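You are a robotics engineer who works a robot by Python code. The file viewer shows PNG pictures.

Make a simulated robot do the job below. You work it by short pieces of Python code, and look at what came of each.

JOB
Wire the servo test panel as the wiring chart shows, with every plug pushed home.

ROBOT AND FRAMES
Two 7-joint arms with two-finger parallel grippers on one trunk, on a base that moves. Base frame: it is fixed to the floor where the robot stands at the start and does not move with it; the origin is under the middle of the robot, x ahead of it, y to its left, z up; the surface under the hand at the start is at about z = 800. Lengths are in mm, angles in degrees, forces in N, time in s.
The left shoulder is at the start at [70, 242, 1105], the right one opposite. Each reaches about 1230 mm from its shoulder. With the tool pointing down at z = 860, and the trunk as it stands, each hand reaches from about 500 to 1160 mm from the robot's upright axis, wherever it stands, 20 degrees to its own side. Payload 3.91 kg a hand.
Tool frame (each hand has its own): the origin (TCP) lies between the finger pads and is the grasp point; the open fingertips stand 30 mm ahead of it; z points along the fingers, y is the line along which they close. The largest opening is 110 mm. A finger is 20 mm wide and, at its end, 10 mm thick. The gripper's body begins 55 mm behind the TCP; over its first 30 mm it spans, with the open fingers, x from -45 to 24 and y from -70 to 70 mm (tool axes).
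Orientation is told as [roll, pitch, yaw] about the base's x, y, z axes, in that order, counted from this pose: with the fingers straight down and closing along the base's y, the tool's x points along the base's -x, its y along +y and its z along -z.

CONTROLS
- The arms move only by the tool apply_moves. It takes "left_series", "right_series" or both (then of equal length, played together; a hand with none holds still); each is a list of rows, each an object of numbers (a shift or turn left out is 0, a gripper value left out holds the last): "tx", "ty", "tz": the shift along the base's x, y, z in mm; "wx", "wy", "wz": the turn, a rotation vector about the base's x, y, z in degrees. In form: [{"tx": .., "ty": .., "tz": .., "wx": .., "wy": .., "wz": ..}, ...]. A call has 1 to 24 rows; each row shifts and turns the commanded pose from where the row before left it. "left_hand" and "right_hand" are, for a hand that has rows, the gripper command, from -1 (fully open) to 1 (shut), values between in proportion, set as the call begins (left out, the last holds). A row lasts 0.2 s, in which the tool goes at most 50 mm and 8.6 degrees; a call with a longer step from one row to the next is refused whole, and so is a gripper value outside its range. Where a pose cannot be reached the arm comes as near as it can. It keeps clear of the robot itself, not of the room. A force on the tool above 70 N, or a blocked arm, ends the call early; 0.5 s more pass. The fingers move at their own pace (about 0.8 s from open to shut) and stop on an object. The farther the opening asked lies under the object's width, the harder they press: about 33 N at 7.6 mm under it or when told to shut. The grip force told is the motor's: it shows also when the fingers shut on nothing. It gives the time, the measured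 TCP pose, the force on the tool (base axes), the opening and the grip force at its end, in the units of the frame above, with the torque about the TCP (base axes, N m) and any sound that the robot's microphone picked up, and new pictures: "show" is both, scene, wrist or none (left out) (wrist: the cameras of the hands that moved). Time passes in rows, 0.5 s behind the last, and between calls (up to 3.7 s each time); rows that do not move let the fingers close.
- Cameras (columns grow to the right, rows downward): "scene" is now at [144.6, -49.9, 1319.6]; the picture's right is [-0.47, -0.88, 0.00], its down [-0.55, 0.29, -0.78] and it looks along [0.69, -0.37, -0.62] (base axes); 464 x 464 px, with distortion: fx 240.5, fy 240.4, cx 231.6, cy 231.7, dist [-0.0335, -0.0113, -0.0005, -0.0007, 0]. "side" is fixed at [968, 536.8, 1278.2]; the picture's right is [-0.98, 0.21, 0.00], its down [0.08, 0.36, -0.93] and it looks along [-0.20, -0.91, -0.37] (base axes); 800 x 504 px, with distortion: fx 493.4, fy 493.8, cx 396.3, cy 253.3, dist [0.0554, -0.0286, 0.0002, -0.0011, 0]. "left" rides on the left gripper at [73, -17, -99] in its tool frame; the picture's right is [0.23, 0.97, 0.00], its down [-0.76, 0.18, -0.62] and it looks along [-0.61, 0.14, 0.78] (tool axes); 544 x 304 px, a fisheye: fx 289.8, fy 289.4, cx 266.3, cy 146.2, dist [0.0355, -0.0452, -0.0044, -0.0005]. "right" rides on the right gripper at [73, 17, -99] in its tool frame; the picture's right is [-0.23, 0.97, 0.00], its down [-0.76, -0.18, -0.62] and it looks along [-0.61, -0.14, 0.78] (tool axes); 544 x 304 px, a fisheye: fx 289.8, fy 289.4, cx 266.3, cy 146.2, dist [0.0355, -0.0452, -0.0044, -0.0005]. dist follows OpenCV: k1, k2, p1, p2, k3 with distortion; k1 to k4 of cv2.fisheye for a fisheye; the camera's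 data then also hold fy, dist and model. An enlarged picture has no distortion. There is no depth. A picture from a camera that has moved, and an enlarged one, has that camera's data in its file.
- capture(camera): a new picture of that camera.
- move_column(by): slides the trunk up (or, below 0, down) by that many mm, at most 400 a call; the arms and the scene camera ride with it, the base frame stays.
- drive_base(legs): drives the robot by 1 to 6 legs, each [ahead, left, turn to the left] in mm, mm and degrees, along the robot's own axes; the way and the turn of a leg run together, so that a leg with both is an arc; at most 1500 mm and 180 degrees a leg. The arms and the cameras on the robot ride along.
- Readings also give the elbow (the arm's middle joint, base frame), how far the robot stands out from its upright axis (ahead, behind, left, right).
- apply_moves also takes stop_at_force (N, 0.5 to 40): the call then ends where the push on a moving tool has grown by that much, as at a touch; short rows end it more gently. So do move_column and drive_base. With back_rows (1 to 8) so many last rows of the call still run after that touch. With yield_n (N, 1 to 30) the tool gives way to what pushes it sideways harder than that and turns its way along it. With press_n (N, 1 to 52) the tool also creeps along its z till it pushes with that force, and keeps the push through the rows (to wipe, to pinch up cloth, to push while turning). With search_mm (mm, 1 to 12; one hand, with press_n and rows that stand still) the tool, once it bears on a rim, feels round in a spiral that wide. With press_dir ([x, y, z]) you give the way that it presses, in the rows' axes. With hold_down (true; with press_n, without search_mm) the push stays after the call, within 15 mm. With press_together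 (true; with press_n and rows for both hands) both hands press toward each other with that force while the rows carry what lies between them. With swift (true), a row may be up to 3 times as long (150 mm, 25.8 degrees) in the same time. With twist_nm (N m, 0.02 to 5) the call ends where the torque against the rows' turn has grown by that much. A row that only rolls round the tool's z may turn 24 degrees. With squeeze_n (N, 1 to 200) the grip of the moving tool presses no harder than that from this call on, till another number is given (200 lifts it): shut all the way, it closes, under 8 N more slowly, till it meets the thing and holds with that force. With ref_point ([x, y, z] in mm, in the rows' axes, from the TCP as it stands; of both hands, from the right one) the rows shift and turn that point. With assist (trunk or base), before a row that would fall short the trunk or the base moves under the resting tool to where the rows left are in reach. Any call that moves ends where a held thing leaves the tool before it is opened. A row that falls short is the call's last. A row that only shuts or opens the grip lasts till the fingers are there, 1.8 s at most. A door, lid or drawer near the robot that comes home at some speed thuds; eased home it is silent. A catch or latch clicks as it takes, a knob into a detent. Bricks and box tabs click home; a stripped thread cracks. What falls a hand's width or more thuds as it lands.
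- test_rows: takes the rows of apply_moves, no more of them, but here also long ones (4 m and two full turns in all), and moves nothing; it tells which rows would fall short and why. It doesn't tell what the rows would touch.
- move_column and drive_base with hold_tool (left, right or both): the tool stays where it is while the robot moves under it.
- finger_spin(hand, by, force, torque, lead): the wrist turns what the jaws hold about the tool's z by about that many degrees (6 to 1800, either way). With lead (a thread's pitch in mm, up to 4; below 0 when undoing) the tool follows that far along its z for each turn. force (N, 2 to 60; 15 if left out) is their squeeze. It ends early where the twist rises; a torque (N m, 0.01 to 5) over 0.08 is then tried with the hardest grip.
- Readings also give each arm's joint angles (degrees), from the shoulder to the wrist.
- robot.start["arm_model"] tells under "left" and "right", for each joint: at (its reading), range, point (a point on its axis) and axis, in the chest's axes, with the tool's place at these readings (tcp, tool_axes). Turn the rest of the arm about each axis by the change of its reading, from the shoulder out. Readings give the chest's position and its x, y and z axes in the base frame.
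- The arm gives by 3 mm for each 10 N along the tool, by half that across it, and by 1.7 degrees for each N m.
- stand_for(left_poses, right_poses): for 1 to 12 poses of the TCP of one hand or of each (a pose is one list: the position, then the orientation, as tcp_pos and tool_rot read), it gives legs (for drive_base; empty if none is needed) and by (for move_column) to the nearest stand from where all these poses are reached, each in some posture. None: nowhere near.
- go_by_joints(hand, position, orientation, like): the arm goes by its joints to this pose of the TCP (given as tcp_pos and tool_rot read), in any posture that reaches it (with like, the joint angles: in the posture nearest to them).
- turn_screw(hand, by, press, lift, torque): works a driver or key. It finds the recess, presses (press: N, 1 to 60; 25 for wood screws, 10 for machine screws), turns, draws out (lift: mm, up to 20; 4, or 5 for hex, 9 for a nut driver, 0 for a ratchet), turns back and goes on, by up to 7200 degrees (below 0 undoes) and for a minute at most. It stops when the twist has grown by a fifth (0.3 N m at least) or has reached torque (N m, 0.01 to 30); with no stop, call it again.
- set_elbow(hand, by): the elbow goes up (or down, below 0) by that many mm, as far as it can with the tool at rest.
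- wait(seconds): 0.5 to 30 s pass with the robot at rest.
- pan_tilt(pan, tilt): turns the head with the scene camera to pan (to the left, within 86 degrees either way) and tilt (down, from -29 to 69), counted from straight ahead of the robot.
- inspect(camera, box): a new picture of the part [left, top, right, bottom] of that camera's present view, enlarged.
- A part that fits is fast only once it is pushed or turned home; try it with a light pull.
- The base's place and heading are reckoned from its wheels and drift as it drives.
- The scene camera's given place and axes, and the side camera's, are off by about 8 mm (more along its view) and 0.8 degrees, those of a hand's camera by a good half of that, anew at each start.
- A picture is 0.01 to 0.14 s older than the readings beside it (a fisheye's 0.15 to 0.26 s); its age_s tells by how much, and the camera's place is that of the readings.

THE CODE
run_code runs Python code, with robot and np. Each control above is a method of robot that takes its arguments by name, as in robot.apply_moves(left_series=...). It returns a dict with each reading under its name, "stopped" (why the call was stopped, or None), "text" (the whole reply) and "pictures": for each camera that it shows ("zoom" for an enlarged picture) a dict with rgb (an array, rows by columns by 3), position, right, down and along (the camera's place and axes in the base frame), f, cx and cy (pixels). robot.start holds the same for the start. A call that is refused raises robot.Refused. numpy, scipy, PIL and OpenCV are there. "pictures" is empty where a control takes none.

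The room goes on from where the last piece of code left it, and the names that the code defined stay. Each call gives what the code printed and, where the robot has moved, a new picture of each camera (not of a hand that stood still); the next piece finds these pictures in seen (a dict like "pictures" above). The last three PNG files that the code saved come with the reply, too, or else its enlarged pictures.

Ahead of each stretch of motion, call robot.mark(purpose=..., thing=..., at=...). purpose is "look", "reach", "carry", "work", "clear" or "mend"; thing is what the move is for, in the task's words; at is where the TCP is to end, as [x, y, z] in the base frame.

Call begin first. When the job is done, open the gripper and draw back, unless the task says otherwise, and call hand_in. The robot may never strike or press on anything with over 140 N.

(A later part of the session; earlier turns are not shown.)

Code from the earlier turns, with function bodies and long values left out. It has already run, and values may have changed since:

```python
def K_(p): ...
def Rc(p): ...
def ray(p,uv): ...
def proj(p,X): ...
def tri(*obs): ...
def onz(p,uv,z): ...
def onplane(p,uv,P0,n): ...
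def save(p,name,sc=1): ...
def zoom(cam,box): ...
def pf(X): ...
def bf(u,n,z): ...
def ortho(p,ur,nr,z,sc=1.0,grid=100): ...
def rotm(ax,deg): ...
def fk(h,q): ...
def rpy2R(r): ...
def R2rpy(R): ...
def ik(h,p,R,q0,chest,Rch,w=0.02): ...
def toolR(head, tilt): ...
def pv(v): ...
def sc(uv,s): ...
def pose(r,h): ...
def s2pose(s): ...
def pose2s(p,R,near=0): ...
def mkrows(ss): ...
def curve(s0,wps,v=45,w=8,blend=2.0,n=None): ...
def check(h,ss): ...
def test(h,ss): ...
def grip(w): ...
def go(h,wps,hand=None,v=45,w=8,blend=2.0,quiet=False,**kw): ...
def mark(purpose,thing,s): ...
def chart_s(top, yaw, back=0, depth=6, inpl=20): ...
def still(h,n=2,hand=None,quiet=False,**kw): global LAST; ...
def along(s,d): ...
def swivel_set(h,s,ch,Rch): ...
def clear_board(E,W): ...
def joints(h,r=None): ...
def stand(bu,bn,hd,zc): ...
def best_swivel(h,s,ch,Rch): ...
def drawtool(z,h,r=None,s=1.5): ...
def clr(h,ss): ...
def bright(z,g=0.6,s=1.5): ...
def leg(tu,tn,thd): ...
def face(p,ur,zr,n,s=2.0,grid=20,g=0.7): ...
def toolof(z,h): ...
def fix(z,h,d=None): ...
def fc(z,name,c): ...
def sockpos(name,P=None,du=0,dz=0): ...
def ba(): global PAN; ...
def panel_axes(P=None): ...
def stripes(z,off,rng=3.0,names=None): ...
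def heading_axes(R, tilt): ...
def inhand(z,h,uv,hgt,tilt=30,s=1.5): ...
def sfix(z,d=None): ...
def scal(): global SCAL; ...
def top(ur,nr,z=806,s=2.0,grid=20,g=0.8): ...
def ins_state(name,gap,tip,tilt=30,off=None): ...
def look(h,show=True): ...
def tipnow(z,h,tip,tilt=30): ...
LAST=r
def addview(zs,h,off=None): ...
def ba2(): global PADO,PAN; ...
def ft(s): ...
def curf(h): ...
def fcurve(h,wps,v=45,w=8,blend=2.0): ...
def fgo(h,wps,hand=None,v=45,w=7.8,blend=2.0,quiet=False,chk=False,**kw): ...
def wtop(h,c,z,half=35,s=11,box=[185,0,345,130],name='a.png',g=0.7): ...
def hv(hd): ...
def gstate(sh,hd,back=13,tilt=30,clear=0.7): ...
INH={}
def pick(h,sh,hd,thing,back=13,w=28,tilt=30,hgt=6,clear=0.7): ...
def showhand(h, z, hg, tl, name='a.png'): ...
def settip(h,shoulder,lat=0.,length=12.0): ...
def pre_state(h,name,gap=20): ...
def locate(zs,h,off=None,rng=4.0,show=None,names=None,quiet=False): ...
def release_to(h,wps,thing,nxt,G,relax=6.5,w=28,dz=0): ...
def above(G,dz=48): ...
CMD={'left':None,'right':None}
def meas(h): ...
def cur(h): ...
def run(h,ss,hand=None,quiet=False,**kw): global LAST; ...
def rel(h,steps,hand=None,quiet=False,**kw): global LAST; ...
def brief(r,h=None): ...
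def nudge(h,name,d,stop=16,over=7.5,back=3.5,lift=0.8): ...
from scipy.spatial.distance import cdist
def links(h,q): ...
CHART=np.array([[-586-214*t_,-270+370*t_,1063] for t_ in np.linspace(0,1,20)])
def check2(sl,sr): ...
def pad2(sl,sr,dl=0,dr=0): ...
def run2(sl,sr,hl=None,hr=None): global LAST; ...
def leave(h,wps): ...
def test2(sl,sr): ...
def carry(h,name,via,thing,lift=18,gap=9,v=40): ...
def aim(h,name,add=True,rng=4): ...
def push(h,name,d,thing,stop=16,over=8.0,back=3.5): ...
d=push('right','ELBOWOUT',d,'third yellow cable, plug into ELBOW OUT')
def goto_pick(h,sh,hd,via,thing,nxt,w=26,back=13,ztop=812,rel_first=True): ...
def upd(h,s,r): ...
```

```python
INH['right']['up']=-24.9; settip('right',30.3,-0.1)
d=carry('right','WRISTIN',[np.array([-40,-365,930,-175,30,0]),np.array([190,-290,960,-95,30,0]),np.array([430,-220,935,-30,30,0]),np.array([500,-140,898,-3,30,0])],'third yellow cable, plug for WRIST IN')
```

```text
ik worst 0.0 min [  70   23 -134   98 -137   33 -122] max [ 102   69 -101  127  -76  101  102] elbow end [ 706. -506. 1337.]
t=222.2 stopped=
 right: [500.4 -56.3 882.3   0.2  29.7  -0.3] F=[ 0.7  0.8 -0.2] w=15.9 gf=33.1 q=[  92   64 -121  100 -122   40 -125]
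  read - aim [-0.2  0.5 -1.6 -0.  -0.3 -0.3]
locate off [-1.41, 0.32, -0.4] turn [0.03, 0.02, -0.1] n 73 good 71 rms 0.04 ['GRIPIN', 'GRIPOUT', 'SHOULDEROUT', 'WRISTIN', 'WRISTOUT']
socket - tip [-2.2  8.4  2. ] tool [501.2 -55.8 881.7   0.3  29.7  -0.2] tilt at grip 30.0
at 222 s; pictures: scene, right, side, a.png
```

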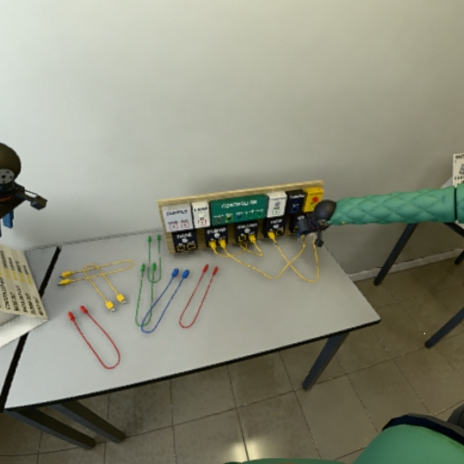

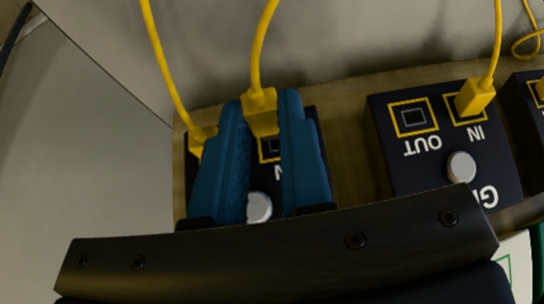

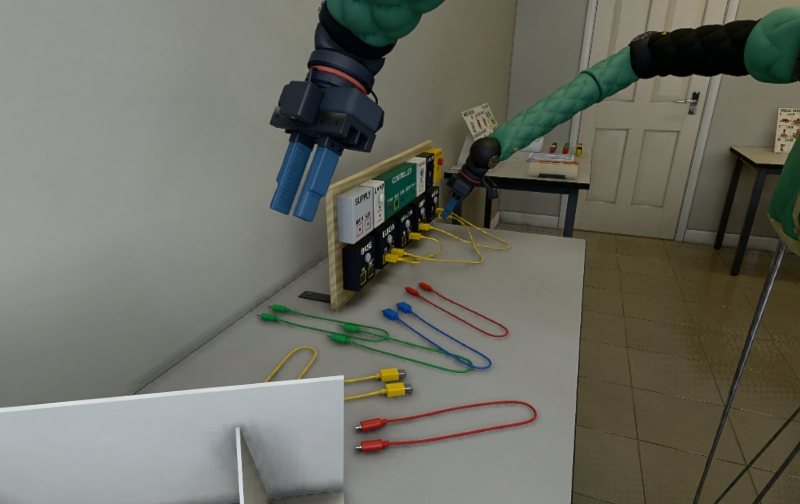

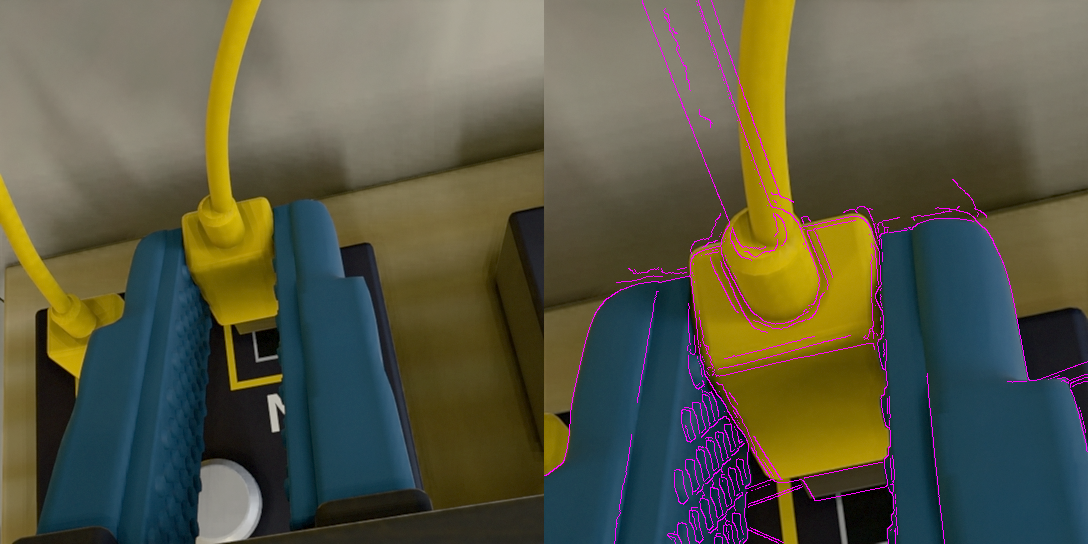

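```python
d=push('right','WRISTIN',d,'third yellow cable, plug into WRIST IN')
save(top((-500,300),(-450,200),804,1.3,50),'b.png')
```

```text
t=226.1 stopped=
 right: [498.8 -36.9 885.6   0.1  29.9  -0.3] F=[ 1.2  5.5 -1.1] w=15.9 gf=32.8 q=[  92   63 -120   97 -121   40 -126]
 a touch in row 14; it went on from row 15: 
 heard: snap
locate off [0.82, -5.58, 1.86] turn [0.6, 0.01, 1.27] n 77 good 54 rms 0.08 ['GRIPIN', 'GRIPOUT', 'SHOULDEROUT', 'WRISTIN', 'WRISTOUT']
socket - tip [  2.5 -18.3   1.6] tool [498.6 -35.  884.2   0.2  29.9  -0.2] tilt at grip 30.0
at 226 s; pictures: scene, right, side, a.png, b.png
```

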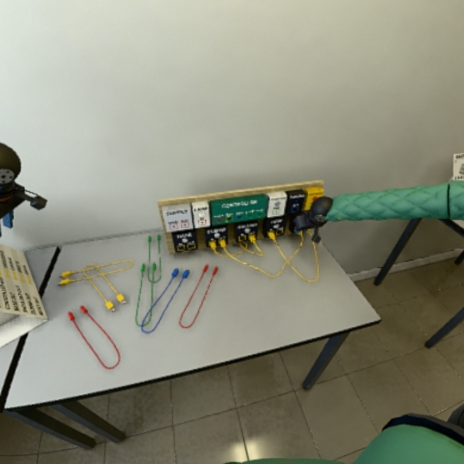

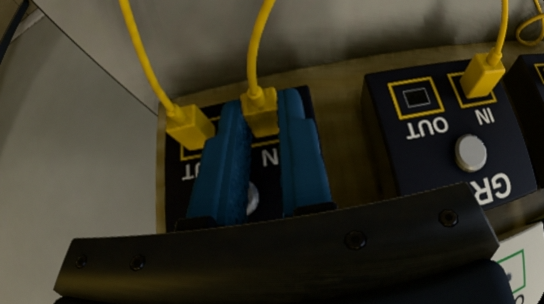

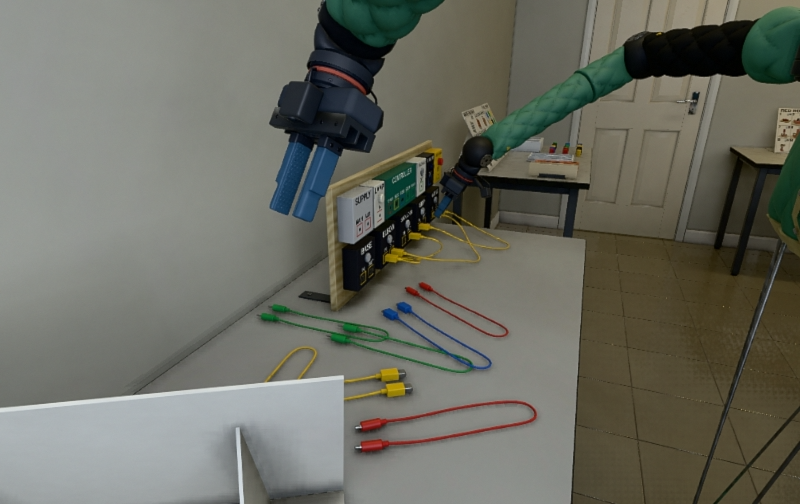

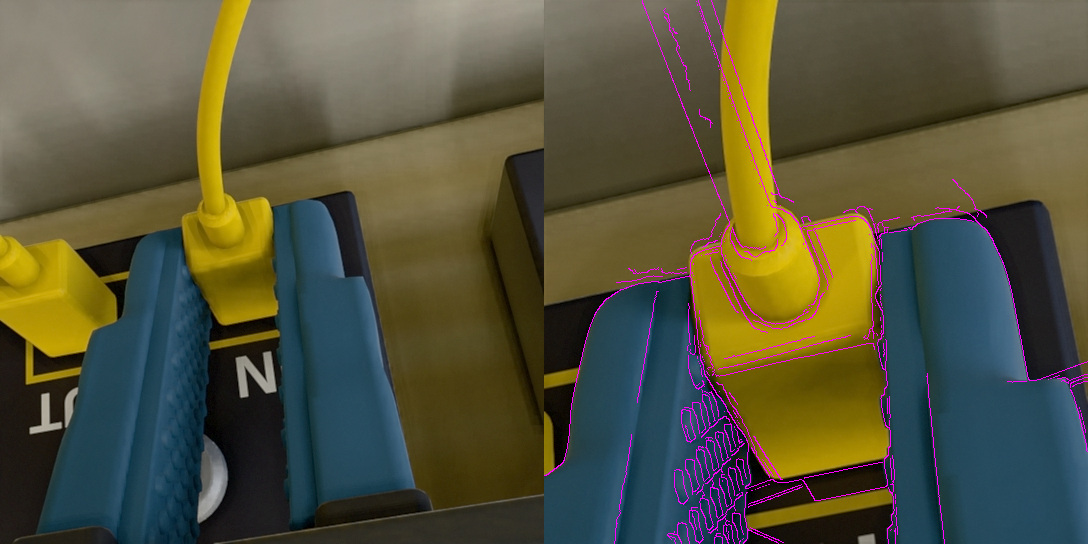

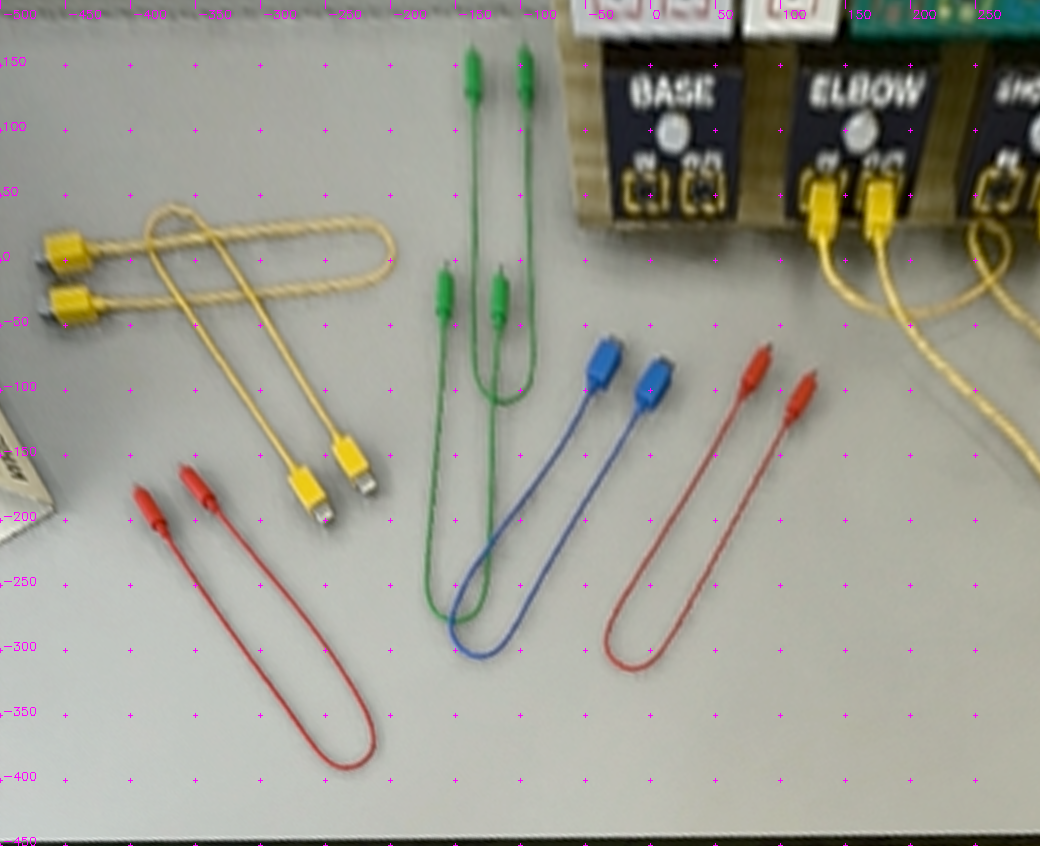

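```python
G=np.array([-21,-313,800.6,-120,0,0.])
ss=leave('right',[np.array([300,-230,960,-40,20,0]),np.r_[G+np.array([25,10,90,8,0,0]),40],above(G,45)]); check('right',ss); test('right',np.vstack([ss,[ft(G)]]))
mark('reach','red cable lying before BASE OUT',ft(G)); r=run('right',ss,hand=grip(26)); zz=wtop('right',G,802)
```

```text
ik worst 0.0 min [  75   27 -121   96 -125   39 -127] max [  96   67 -101  127 -104   85   33] elbow end [ 469. -318. 1167.]
 test: every row is in reach
t=232.9 stopped=
 right: [ -22.4 -314.6  875.9 -120.     0.4   -0.1] F=[-0.   0.2 -0.7] w=26.0 gf=0.1 q=[  75   27 -102  118 -111   81   35]
  read - aim [-1.4 -1.6  0.3  0.   0.4 -0.1]
at 233 s; pictures: scene, right, side, a.png
```

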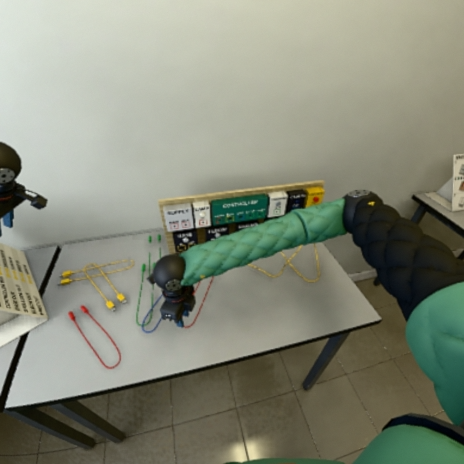

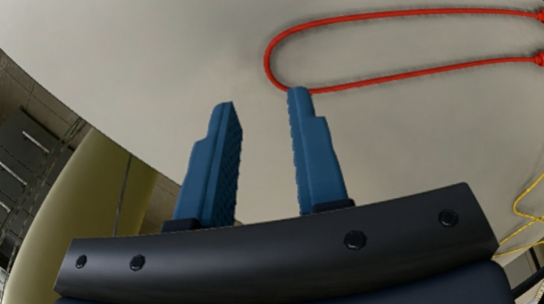

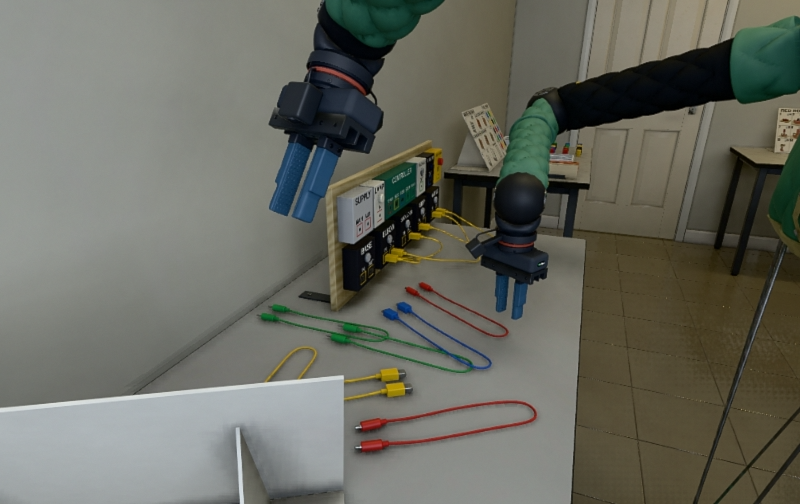

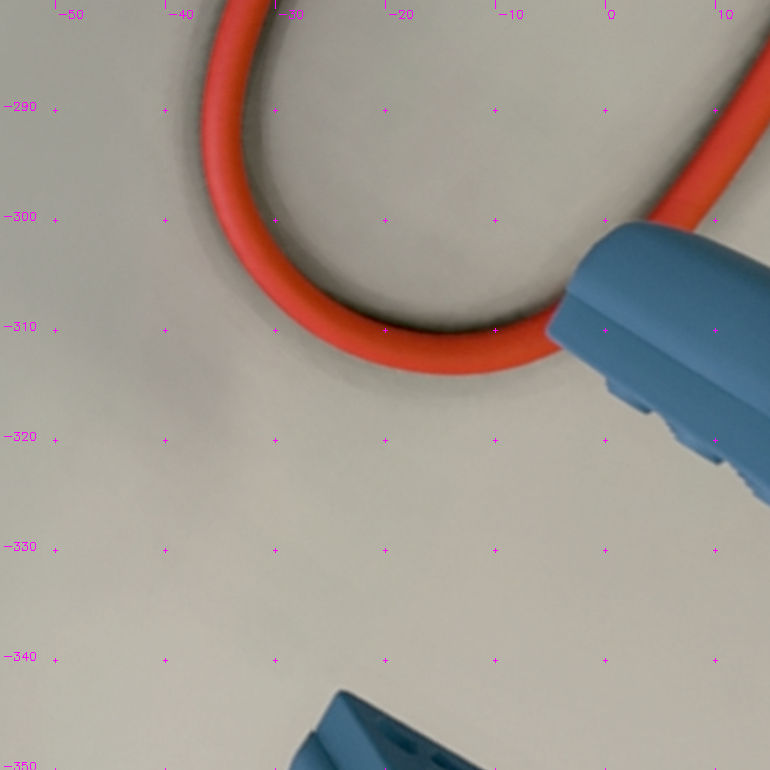

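```python
G=np.array([-24,-309.5,800.3,-120,0,0.])
r=fgo('right',[np.r_[G+np.array([0,0,12,0,0,0]),22],np.r_[G,6]],blend=1.5,quiet=True)
r=still('right',1,hand=1)
wp=[np.r_[G+np.array([0,-3,7,0,0,0]),8],np.array([-20,-375,810,-105,0,0]),np.array([90,-402,810,-65,0,0]),np.array([330,-402,810,-25,0,0]),np.array([530,-398,808,-12,0,0]),np.r_[[545,-397,802.5,-12,0,0],8]]
ss=fcurve('right',wp,36,7,2.5); check('right',ss); test('right',ss)
```

```text
t=235.3 stopped=
 right: [ -24.6 -309.3  831.5 -120.    -0.2    0.2] F=[-0.3  0.4  0.6] w=2.5 gf=32.7 q=[  72   26 -103  116 -115   78   34]
 ik worst 0.0 min [  72   27 -138  114 -120   59 -128] max [ 101   87 -103  133 -111   78   32] elbow end [ 788. -742. 1291.]
 test: every row is in reach
at 236 s; pictures: scene, right, side
```

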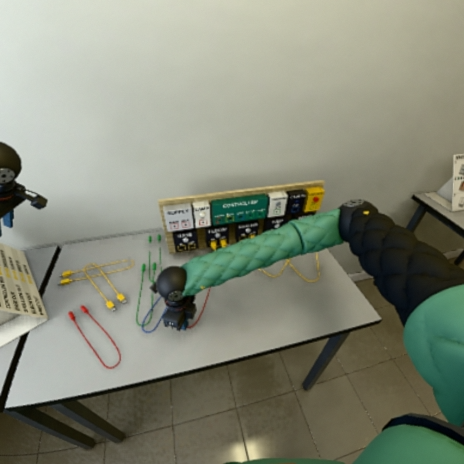

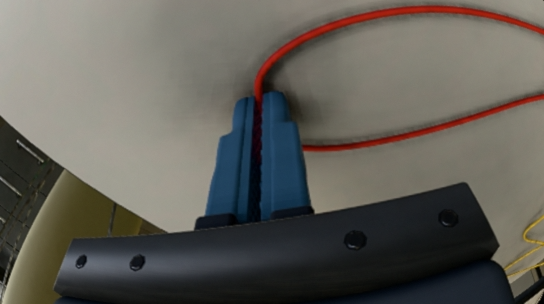

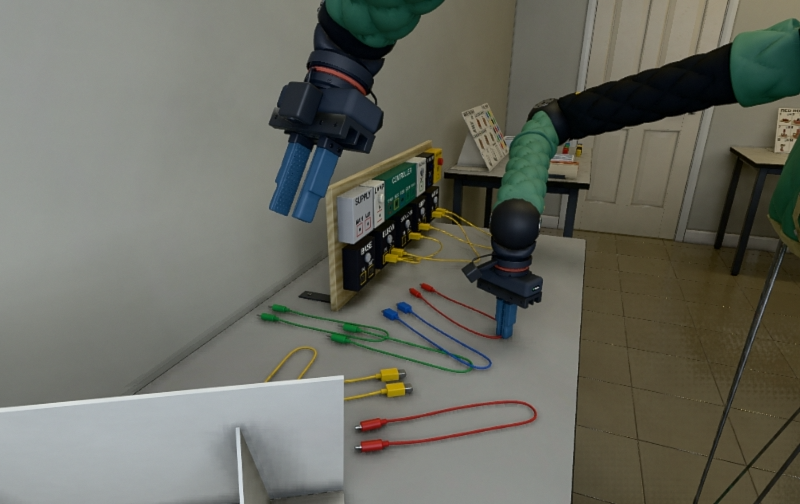

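```python
mark('carry','red cable, to the free front of the table',ss[-1]); r=run('right',ss)
save(top((-300,620),(-450,0),804,1.2,50),'b.png'); save(top((-290,-190),(-220,-120),812,8,10),'a.png')
```

```text
t=242.5 stopped=
 right: [ 545.3 -397.9  832.5  -12.2   -0.3    0.2] F=[-0.4  0.2  0.4] w=2.3 gf=33.4 q=[  84   88 -120  123 -112   60 -128]
  read - aim [ 0.3 -0.9  0.  -0.2 -0.3  0.2]
at 243 s; pictures: scene, right, side, b.png, a.png
```

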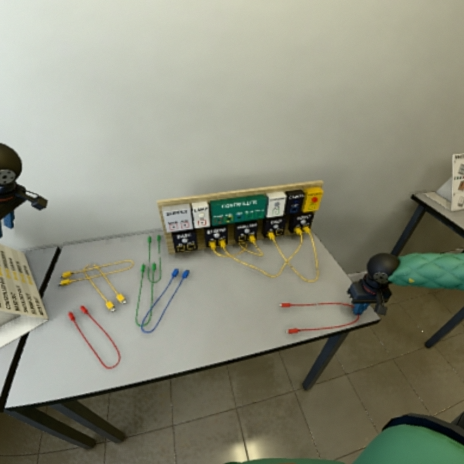

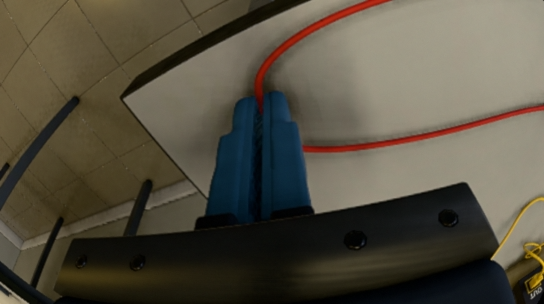

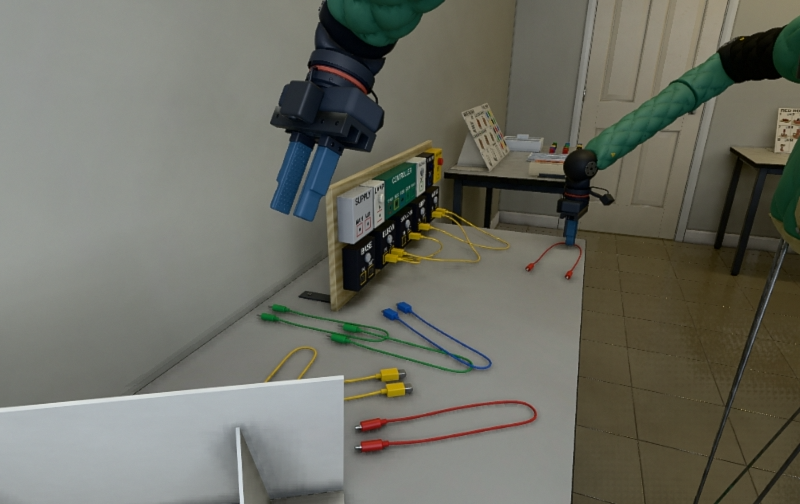

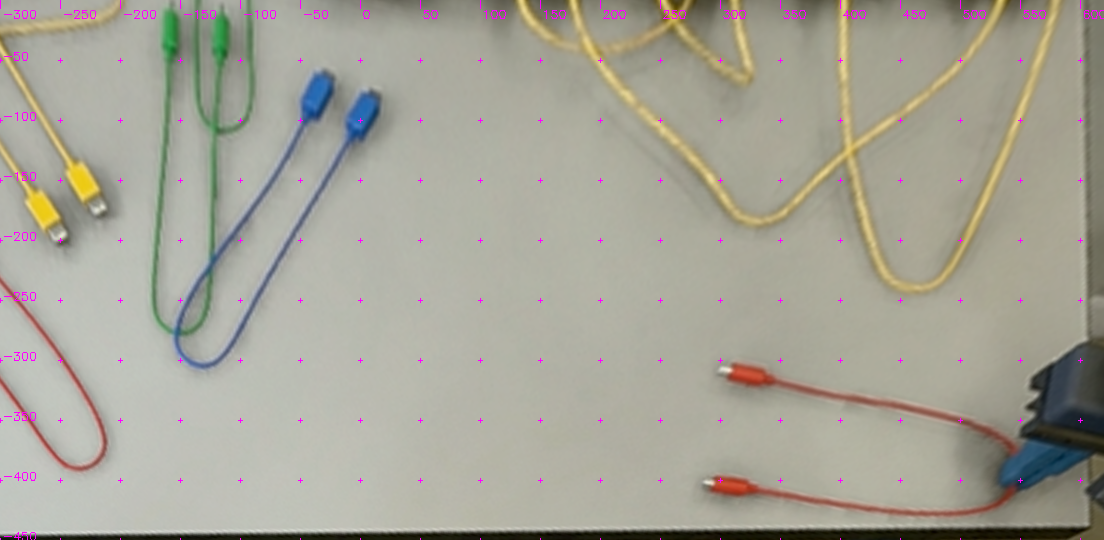

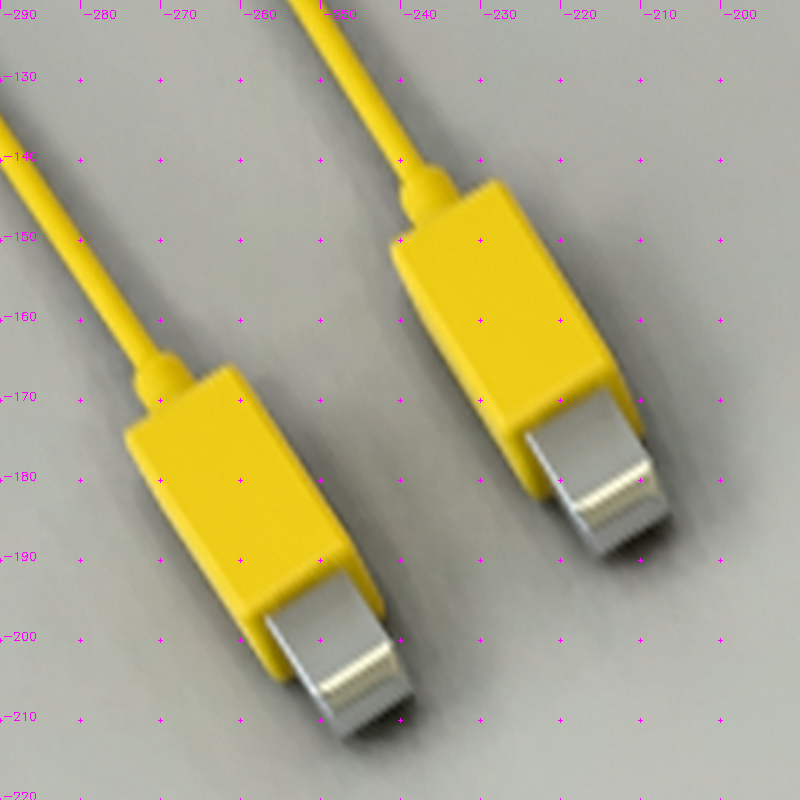

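```python
G=gstate((-220.8,-169.8),-148.5); s=curf('right')
ss=fcurve('right',[np.r_[s+np.array([0,0,25,0,0,0]),16],np.array([400,-300,930,-35,10,0]),np.array([0,-230,950,-105,22,0]),np.r_[above(G,90)[:6]+np.array([25,-10,0,8,0,0]),40],above(G)],44,7.8,2.5); ss=np.vstack([ss[:1],ss])
check('right',np.vstack([ss,[ft(G)]])); test('right',np.vstack([ss,[ft(G)]]))
```

```text
ik worst 0.0 min [  72   -9 -120   53 -115   60 -128] max [ 91  88 -97 130 -83 105  35] elbow end [ 135. -299. 1135.]
 test: every row is in reach
at 243 s; pictures: scene, side
```

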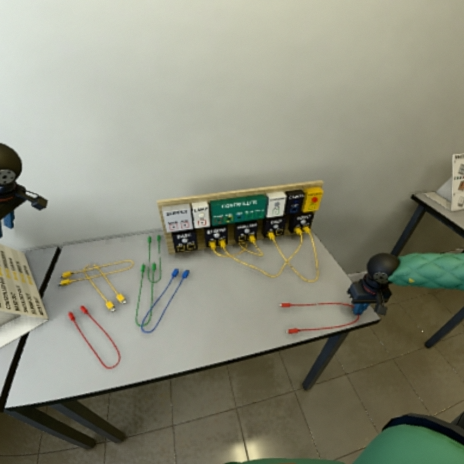

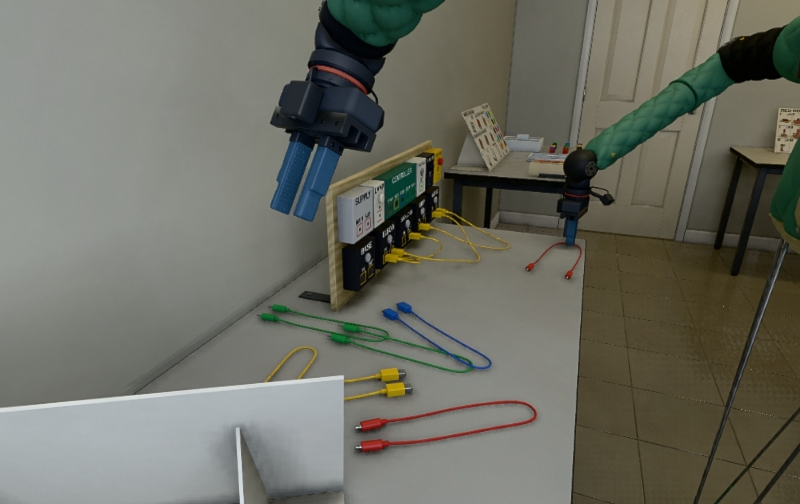

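```python
def check(h,ss):
    ch=np.array(LAST['chest position']);Rch=np.array(LAST['chest axes']).T; q=np.array(LAST[h+'_joint angles']);Q=[];worst=0;C=[];D=[];K=[]
    oth=links('left' if h=='right' else 'right',LAST[('left' if h=='right' else 'right')+'_joint angles'])
    for s in ss:
        q,e1,e2=ik(h,*s2pose(s),q,ch,Rch);Q.append(q);worst=max(worst,e1+e2); L_=links(h,q); X=L_[:30]
        C.append(np.linalg.norm(np.maximum(np.maximum([-62,-8,790]-X,X-[598,42,1060]),0),axis=1).min()); D.append(cdist(L_,oth).min()); K.append(cdist(L_,CHART).min())
    Q=np.array(Q);print(' ik worst',round(worst,1),'min',Q.min(0).round().astype(int),'max',Q.max(0).round().astype(int),'| arm-panel %d other arm %d chart %d'%(min(C),min(D),min(K)))
    return worst,min(C),min(D),min(K)
print(check('right',np.vstack([ss,[ft(G)]])))
mark('reach','fourth yellow cable, plug for BASE OUT',ft(G)); r=run('right',ss,hand=grip(26)); zz=wtop('right',G,812)
```

```text
ik worst 0.0 min [  72   -9 -120   53 -115   60 -128] max [ 91  88 -97 130 -83 105  35] | arm-panel 154 other arm 189 chart 363
(np.float64(0.012742119329391342), np.float64(154.91508839045193), np.float64(189.44640532469592), np.float64(363.6936668670533))
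t=250.7 stopped=
 right: [-236.6 -145.3  877.2 -148.2   30.2   -0.1] F=[-0.4 -0.1 -0.4] w=25.5 gf=0.0 q=[  78   -7 -102   61  -78   99   37]
  read - aim [-1.1  0.6 -2.5  0.3  0.2 -0.1]
at 251 s; pictures: scene, right, side, a.png
```

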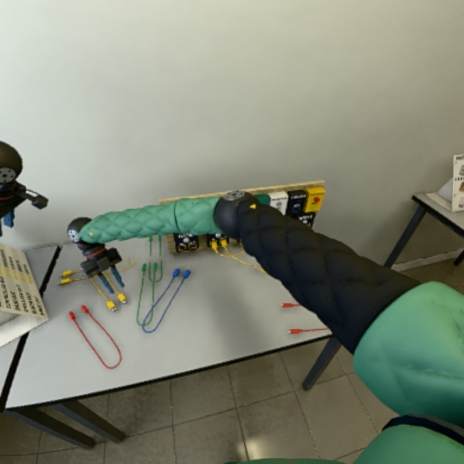

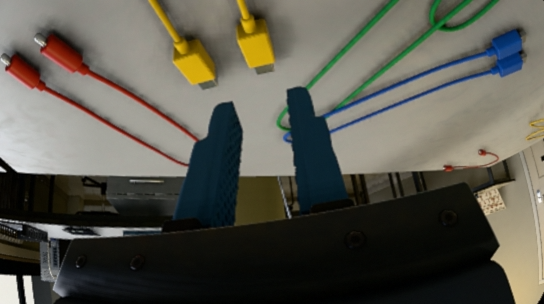

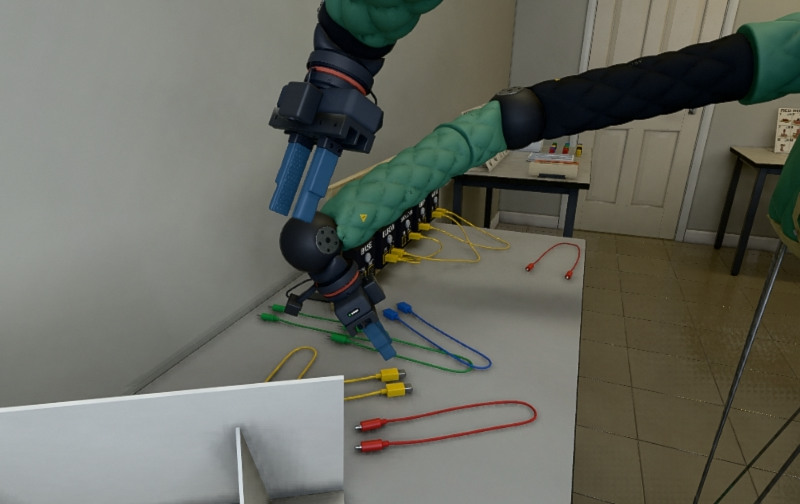

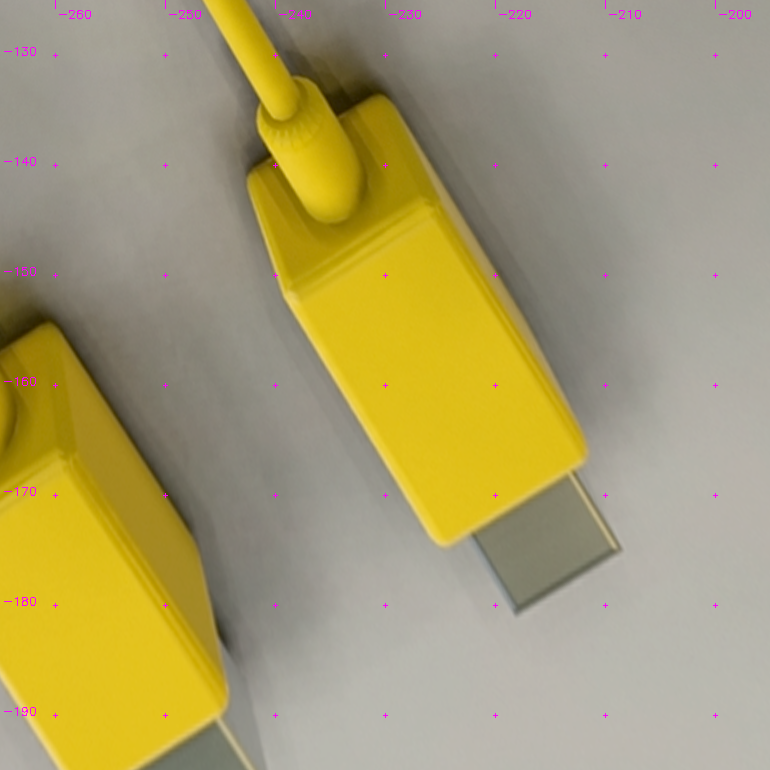

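```python
r=pick('right',(-218.3,-171.0),-148.5,'fourth yellow cable, plug for BASE OUT',w=26,clear=0.6)
```

```text
t=252.9 stopped=
 right: [-230.  -147.3  831.6 -149.    30.     0.3] F=[0.7 0.4 1.2] w=15.8 gf=33.2 q=[  75   -7 -103   58  -80   97   36]
axis height -25.1 tilt 30.0
at 253 s; pictures: scene, right, side, a.png
```

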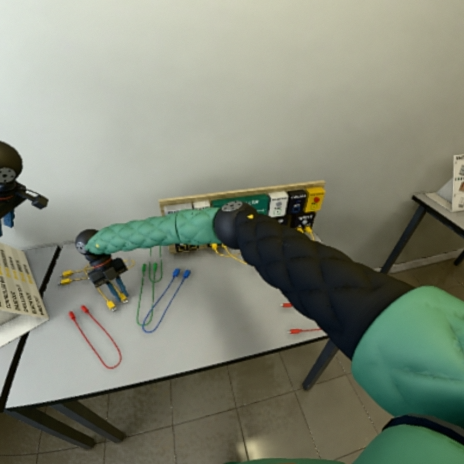

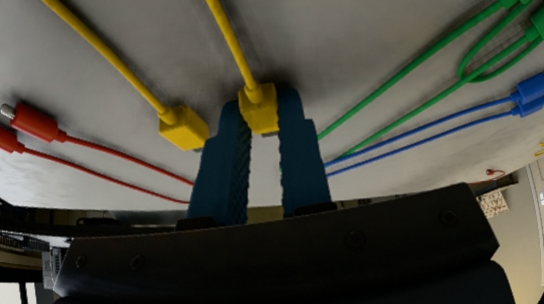

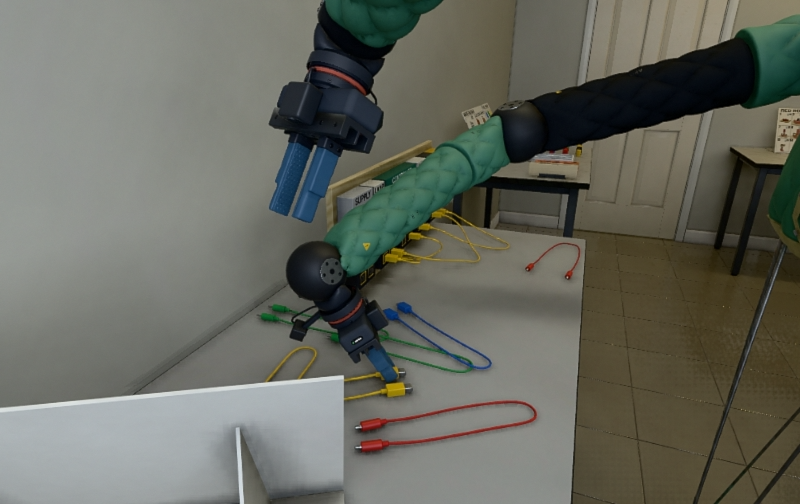

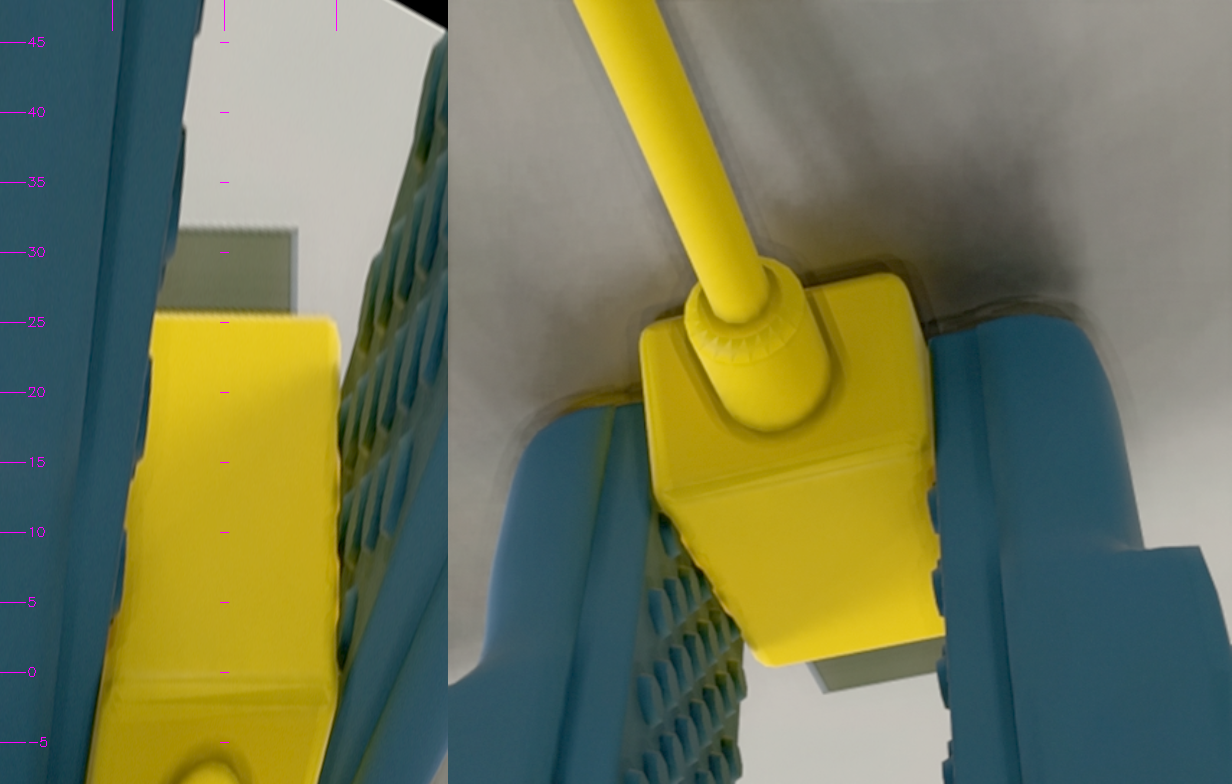

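```python
INH['right']['up']=-25.0; settip('right',25.2,0.0)
d=carry('right','BASEOUT',[np.array([-160,-200,895,-115,30,0]),np.array([-20,-225,915,-55,30,0]),np.array([40,-150,895,-5,30,0])],'fourth yellow cable, plug for BASE OUT',v=36)
```

```text
ik worst 0.0 min [  74   -8 -129   56 -131   52  -80] max [  98   23 -103  113  -80  100   34] | arm-panel 140 other arm 205 chart 355
t=259.5 stopped=
 right: [ 40.5 -51.3 885.8   0.   29.6  -0.1] F=[ 0.1 -0.4 -0.4] w=15.8 gf=32.8 q=[  95   23 -125  101 -128   55  -82]
  read - aim [ 0.6  2.4  1.8 -0.2 -0.4 -0.1]
locate off [1.63, -0.1, 0.23] turn [0.09, 0.07, 0.02] n 132 good 132 rms 0.05 ['BASEIN', 'BASEOUT', 'ELBOWIN', 'ELBOWOUT', 'GRIPIN', 'SHOULDERIN', 'SHOULDEROUT']
socket - tip [ 0.5  7.  -0.6] tool [ 40.9 -51.6 885.1   0.1  29.7  -0.1] tilt at grip 30.0
at 260 s; pictures: scene, right, side, a.png
```

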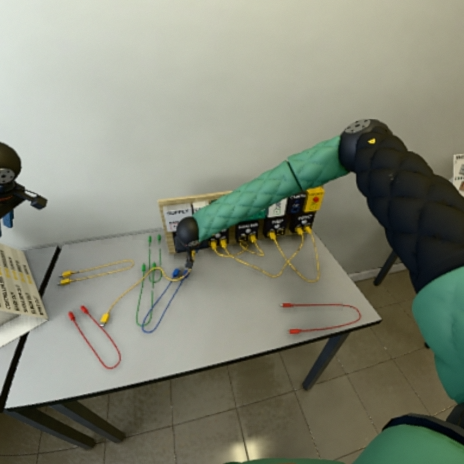

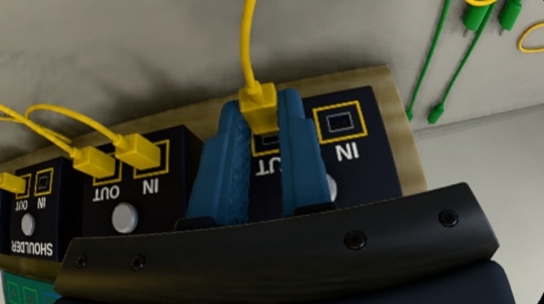

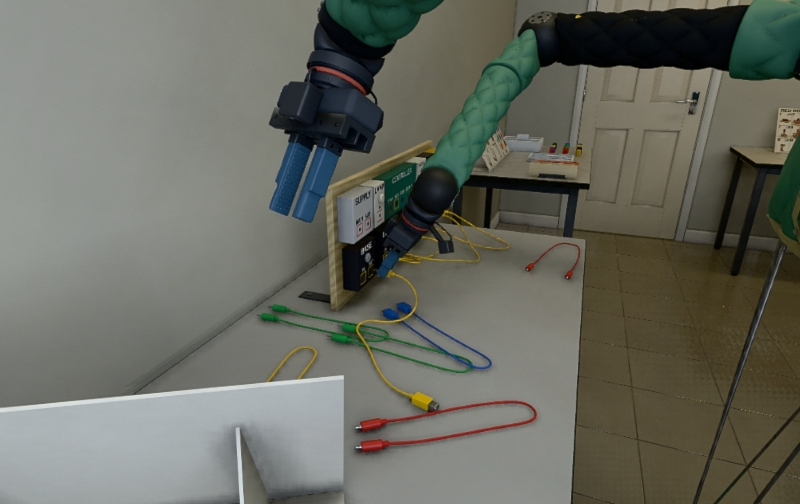

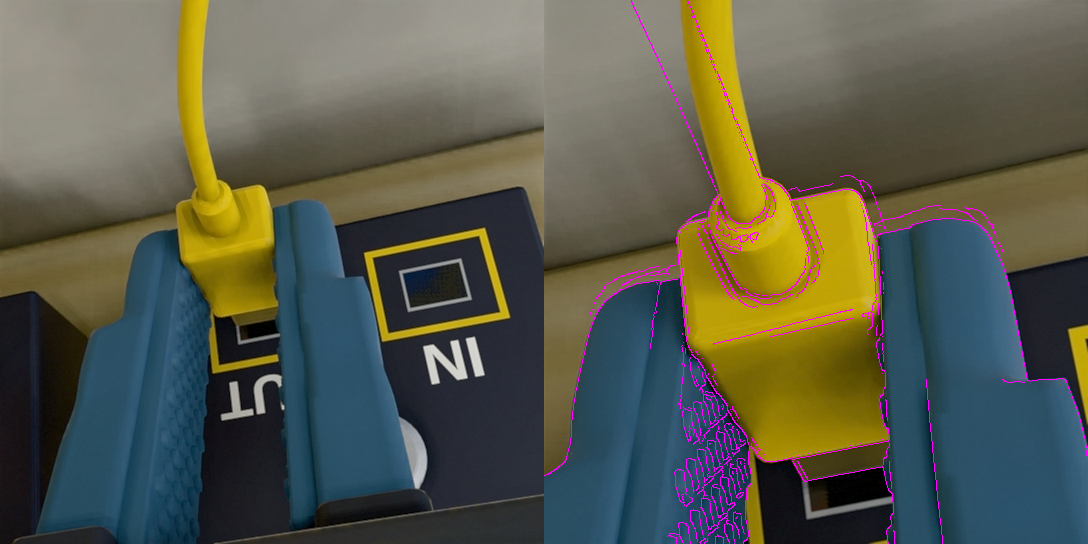

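```python
d=push('right','BASEOUT',d,'fourth yellow cable, plug into BASE OUT')
save(top((-330,-210),(-290,-170),812,7,10),'b.png'); save(zoom('side',[390,375,470,425]),'c.png')
```

```text
t=263.5 stopped=
 right: [ 40.2 -35.6 885.3   0.2  30.3   0.3] F=[-3.6  6.5  0.9] w=15.7 gf=33.2 q=[  95   23 -124   99 -128   54  -84]
 a touch in row 13; it went on from row 14: 
 heard: snap
locate off [0.38, -2.5, -0.09] turn [0.4, 0.71, -0.12] n 122 good 119 rms 0.03 ['BASEIN', 'BASEOUT', 'ELBOWIN', 'ELBOWOUT', 'SHOULDERIN', 'SHOULDEROUT']
socket - tip [  0.2 -11.4  -0.8] tool [ 40.3 -35.8 884.6   0.3  30.3   0.2] tilt at grip 30.0
at 263 s; pictures: scene, right, side, a.png, b.png, c.png
```

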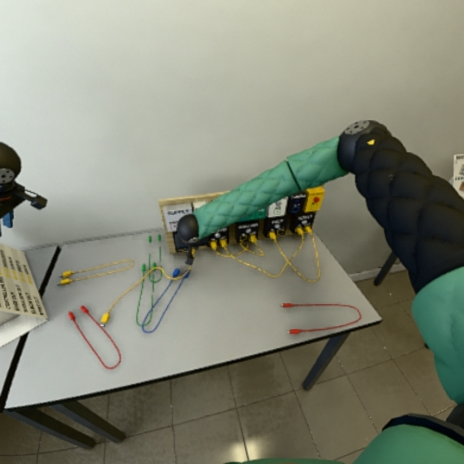

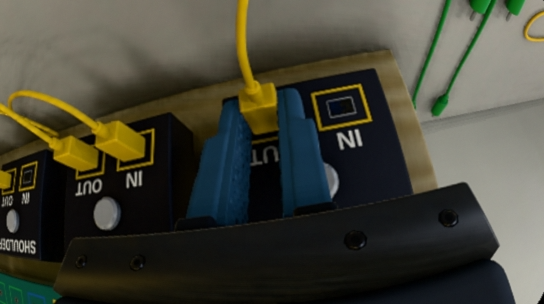

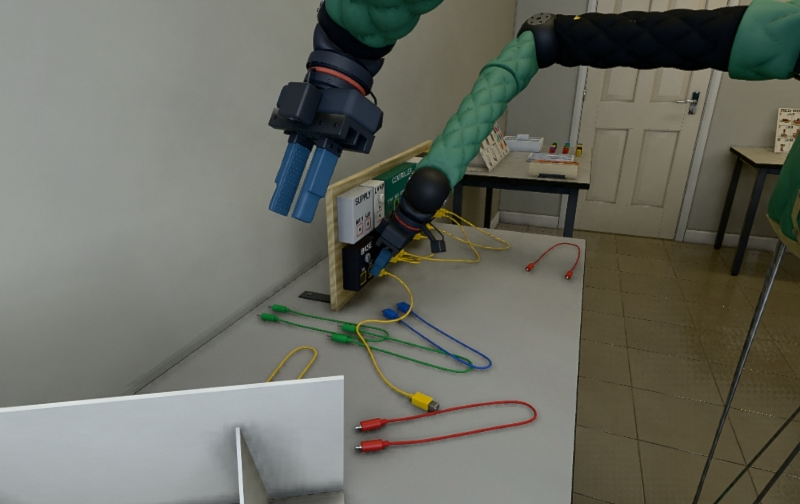

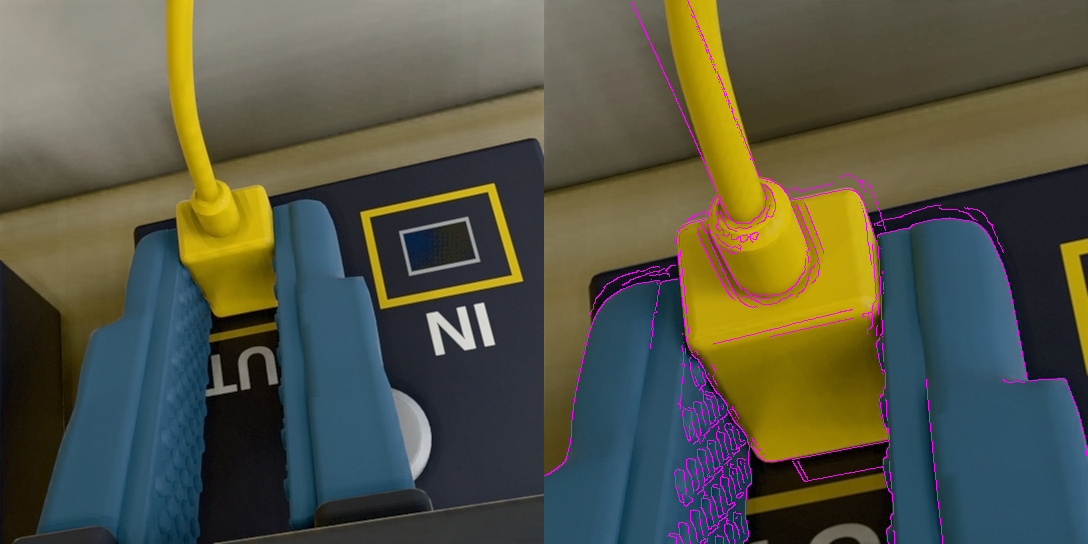

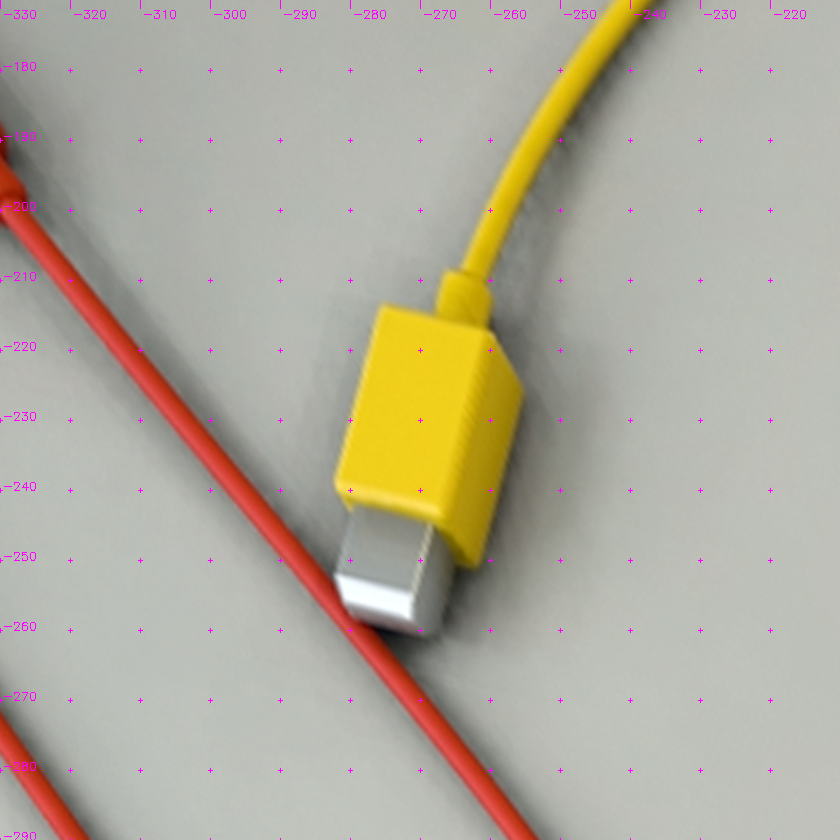

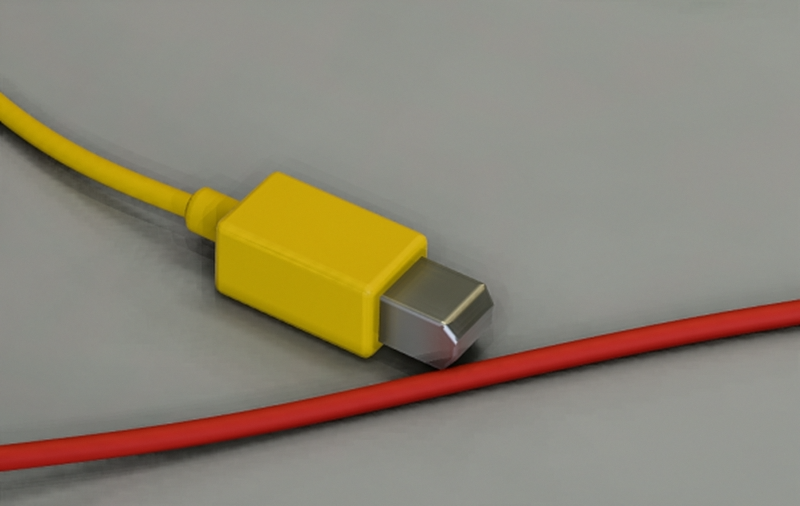

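```python
zz=goto_pick('right',(-274.5,-241.5),-194.5,[np.array([-60,-200,950,-75,25,0]),np.array([-230,-225,905,-165,28,0])],'fourth yellow cable','fourth yellow cable, plug for SHOULDER IN',w=25)
```

```text
ik worst 0.0 min [  72    0 -125   71 -127   53  -85] max [ 98  25 -98 107 -72  99  84] | arm-panel 126 other arm 183 chart 357
 test: every row is in reach
t=271.6 stopped=
 right: [-270.  -214.8  877.8 -194.6   29.7    0. ] F=[ 0.3 -0.3  1.8] w=24.8 gf=0.0 q=[ 75   0 -99  75 -72  78  85]
  read - aim [-2.6 -0.4 -1.9 -0.1 -0.3  0. ]
at 272 s; pictures: scene, right, side, a.png
```

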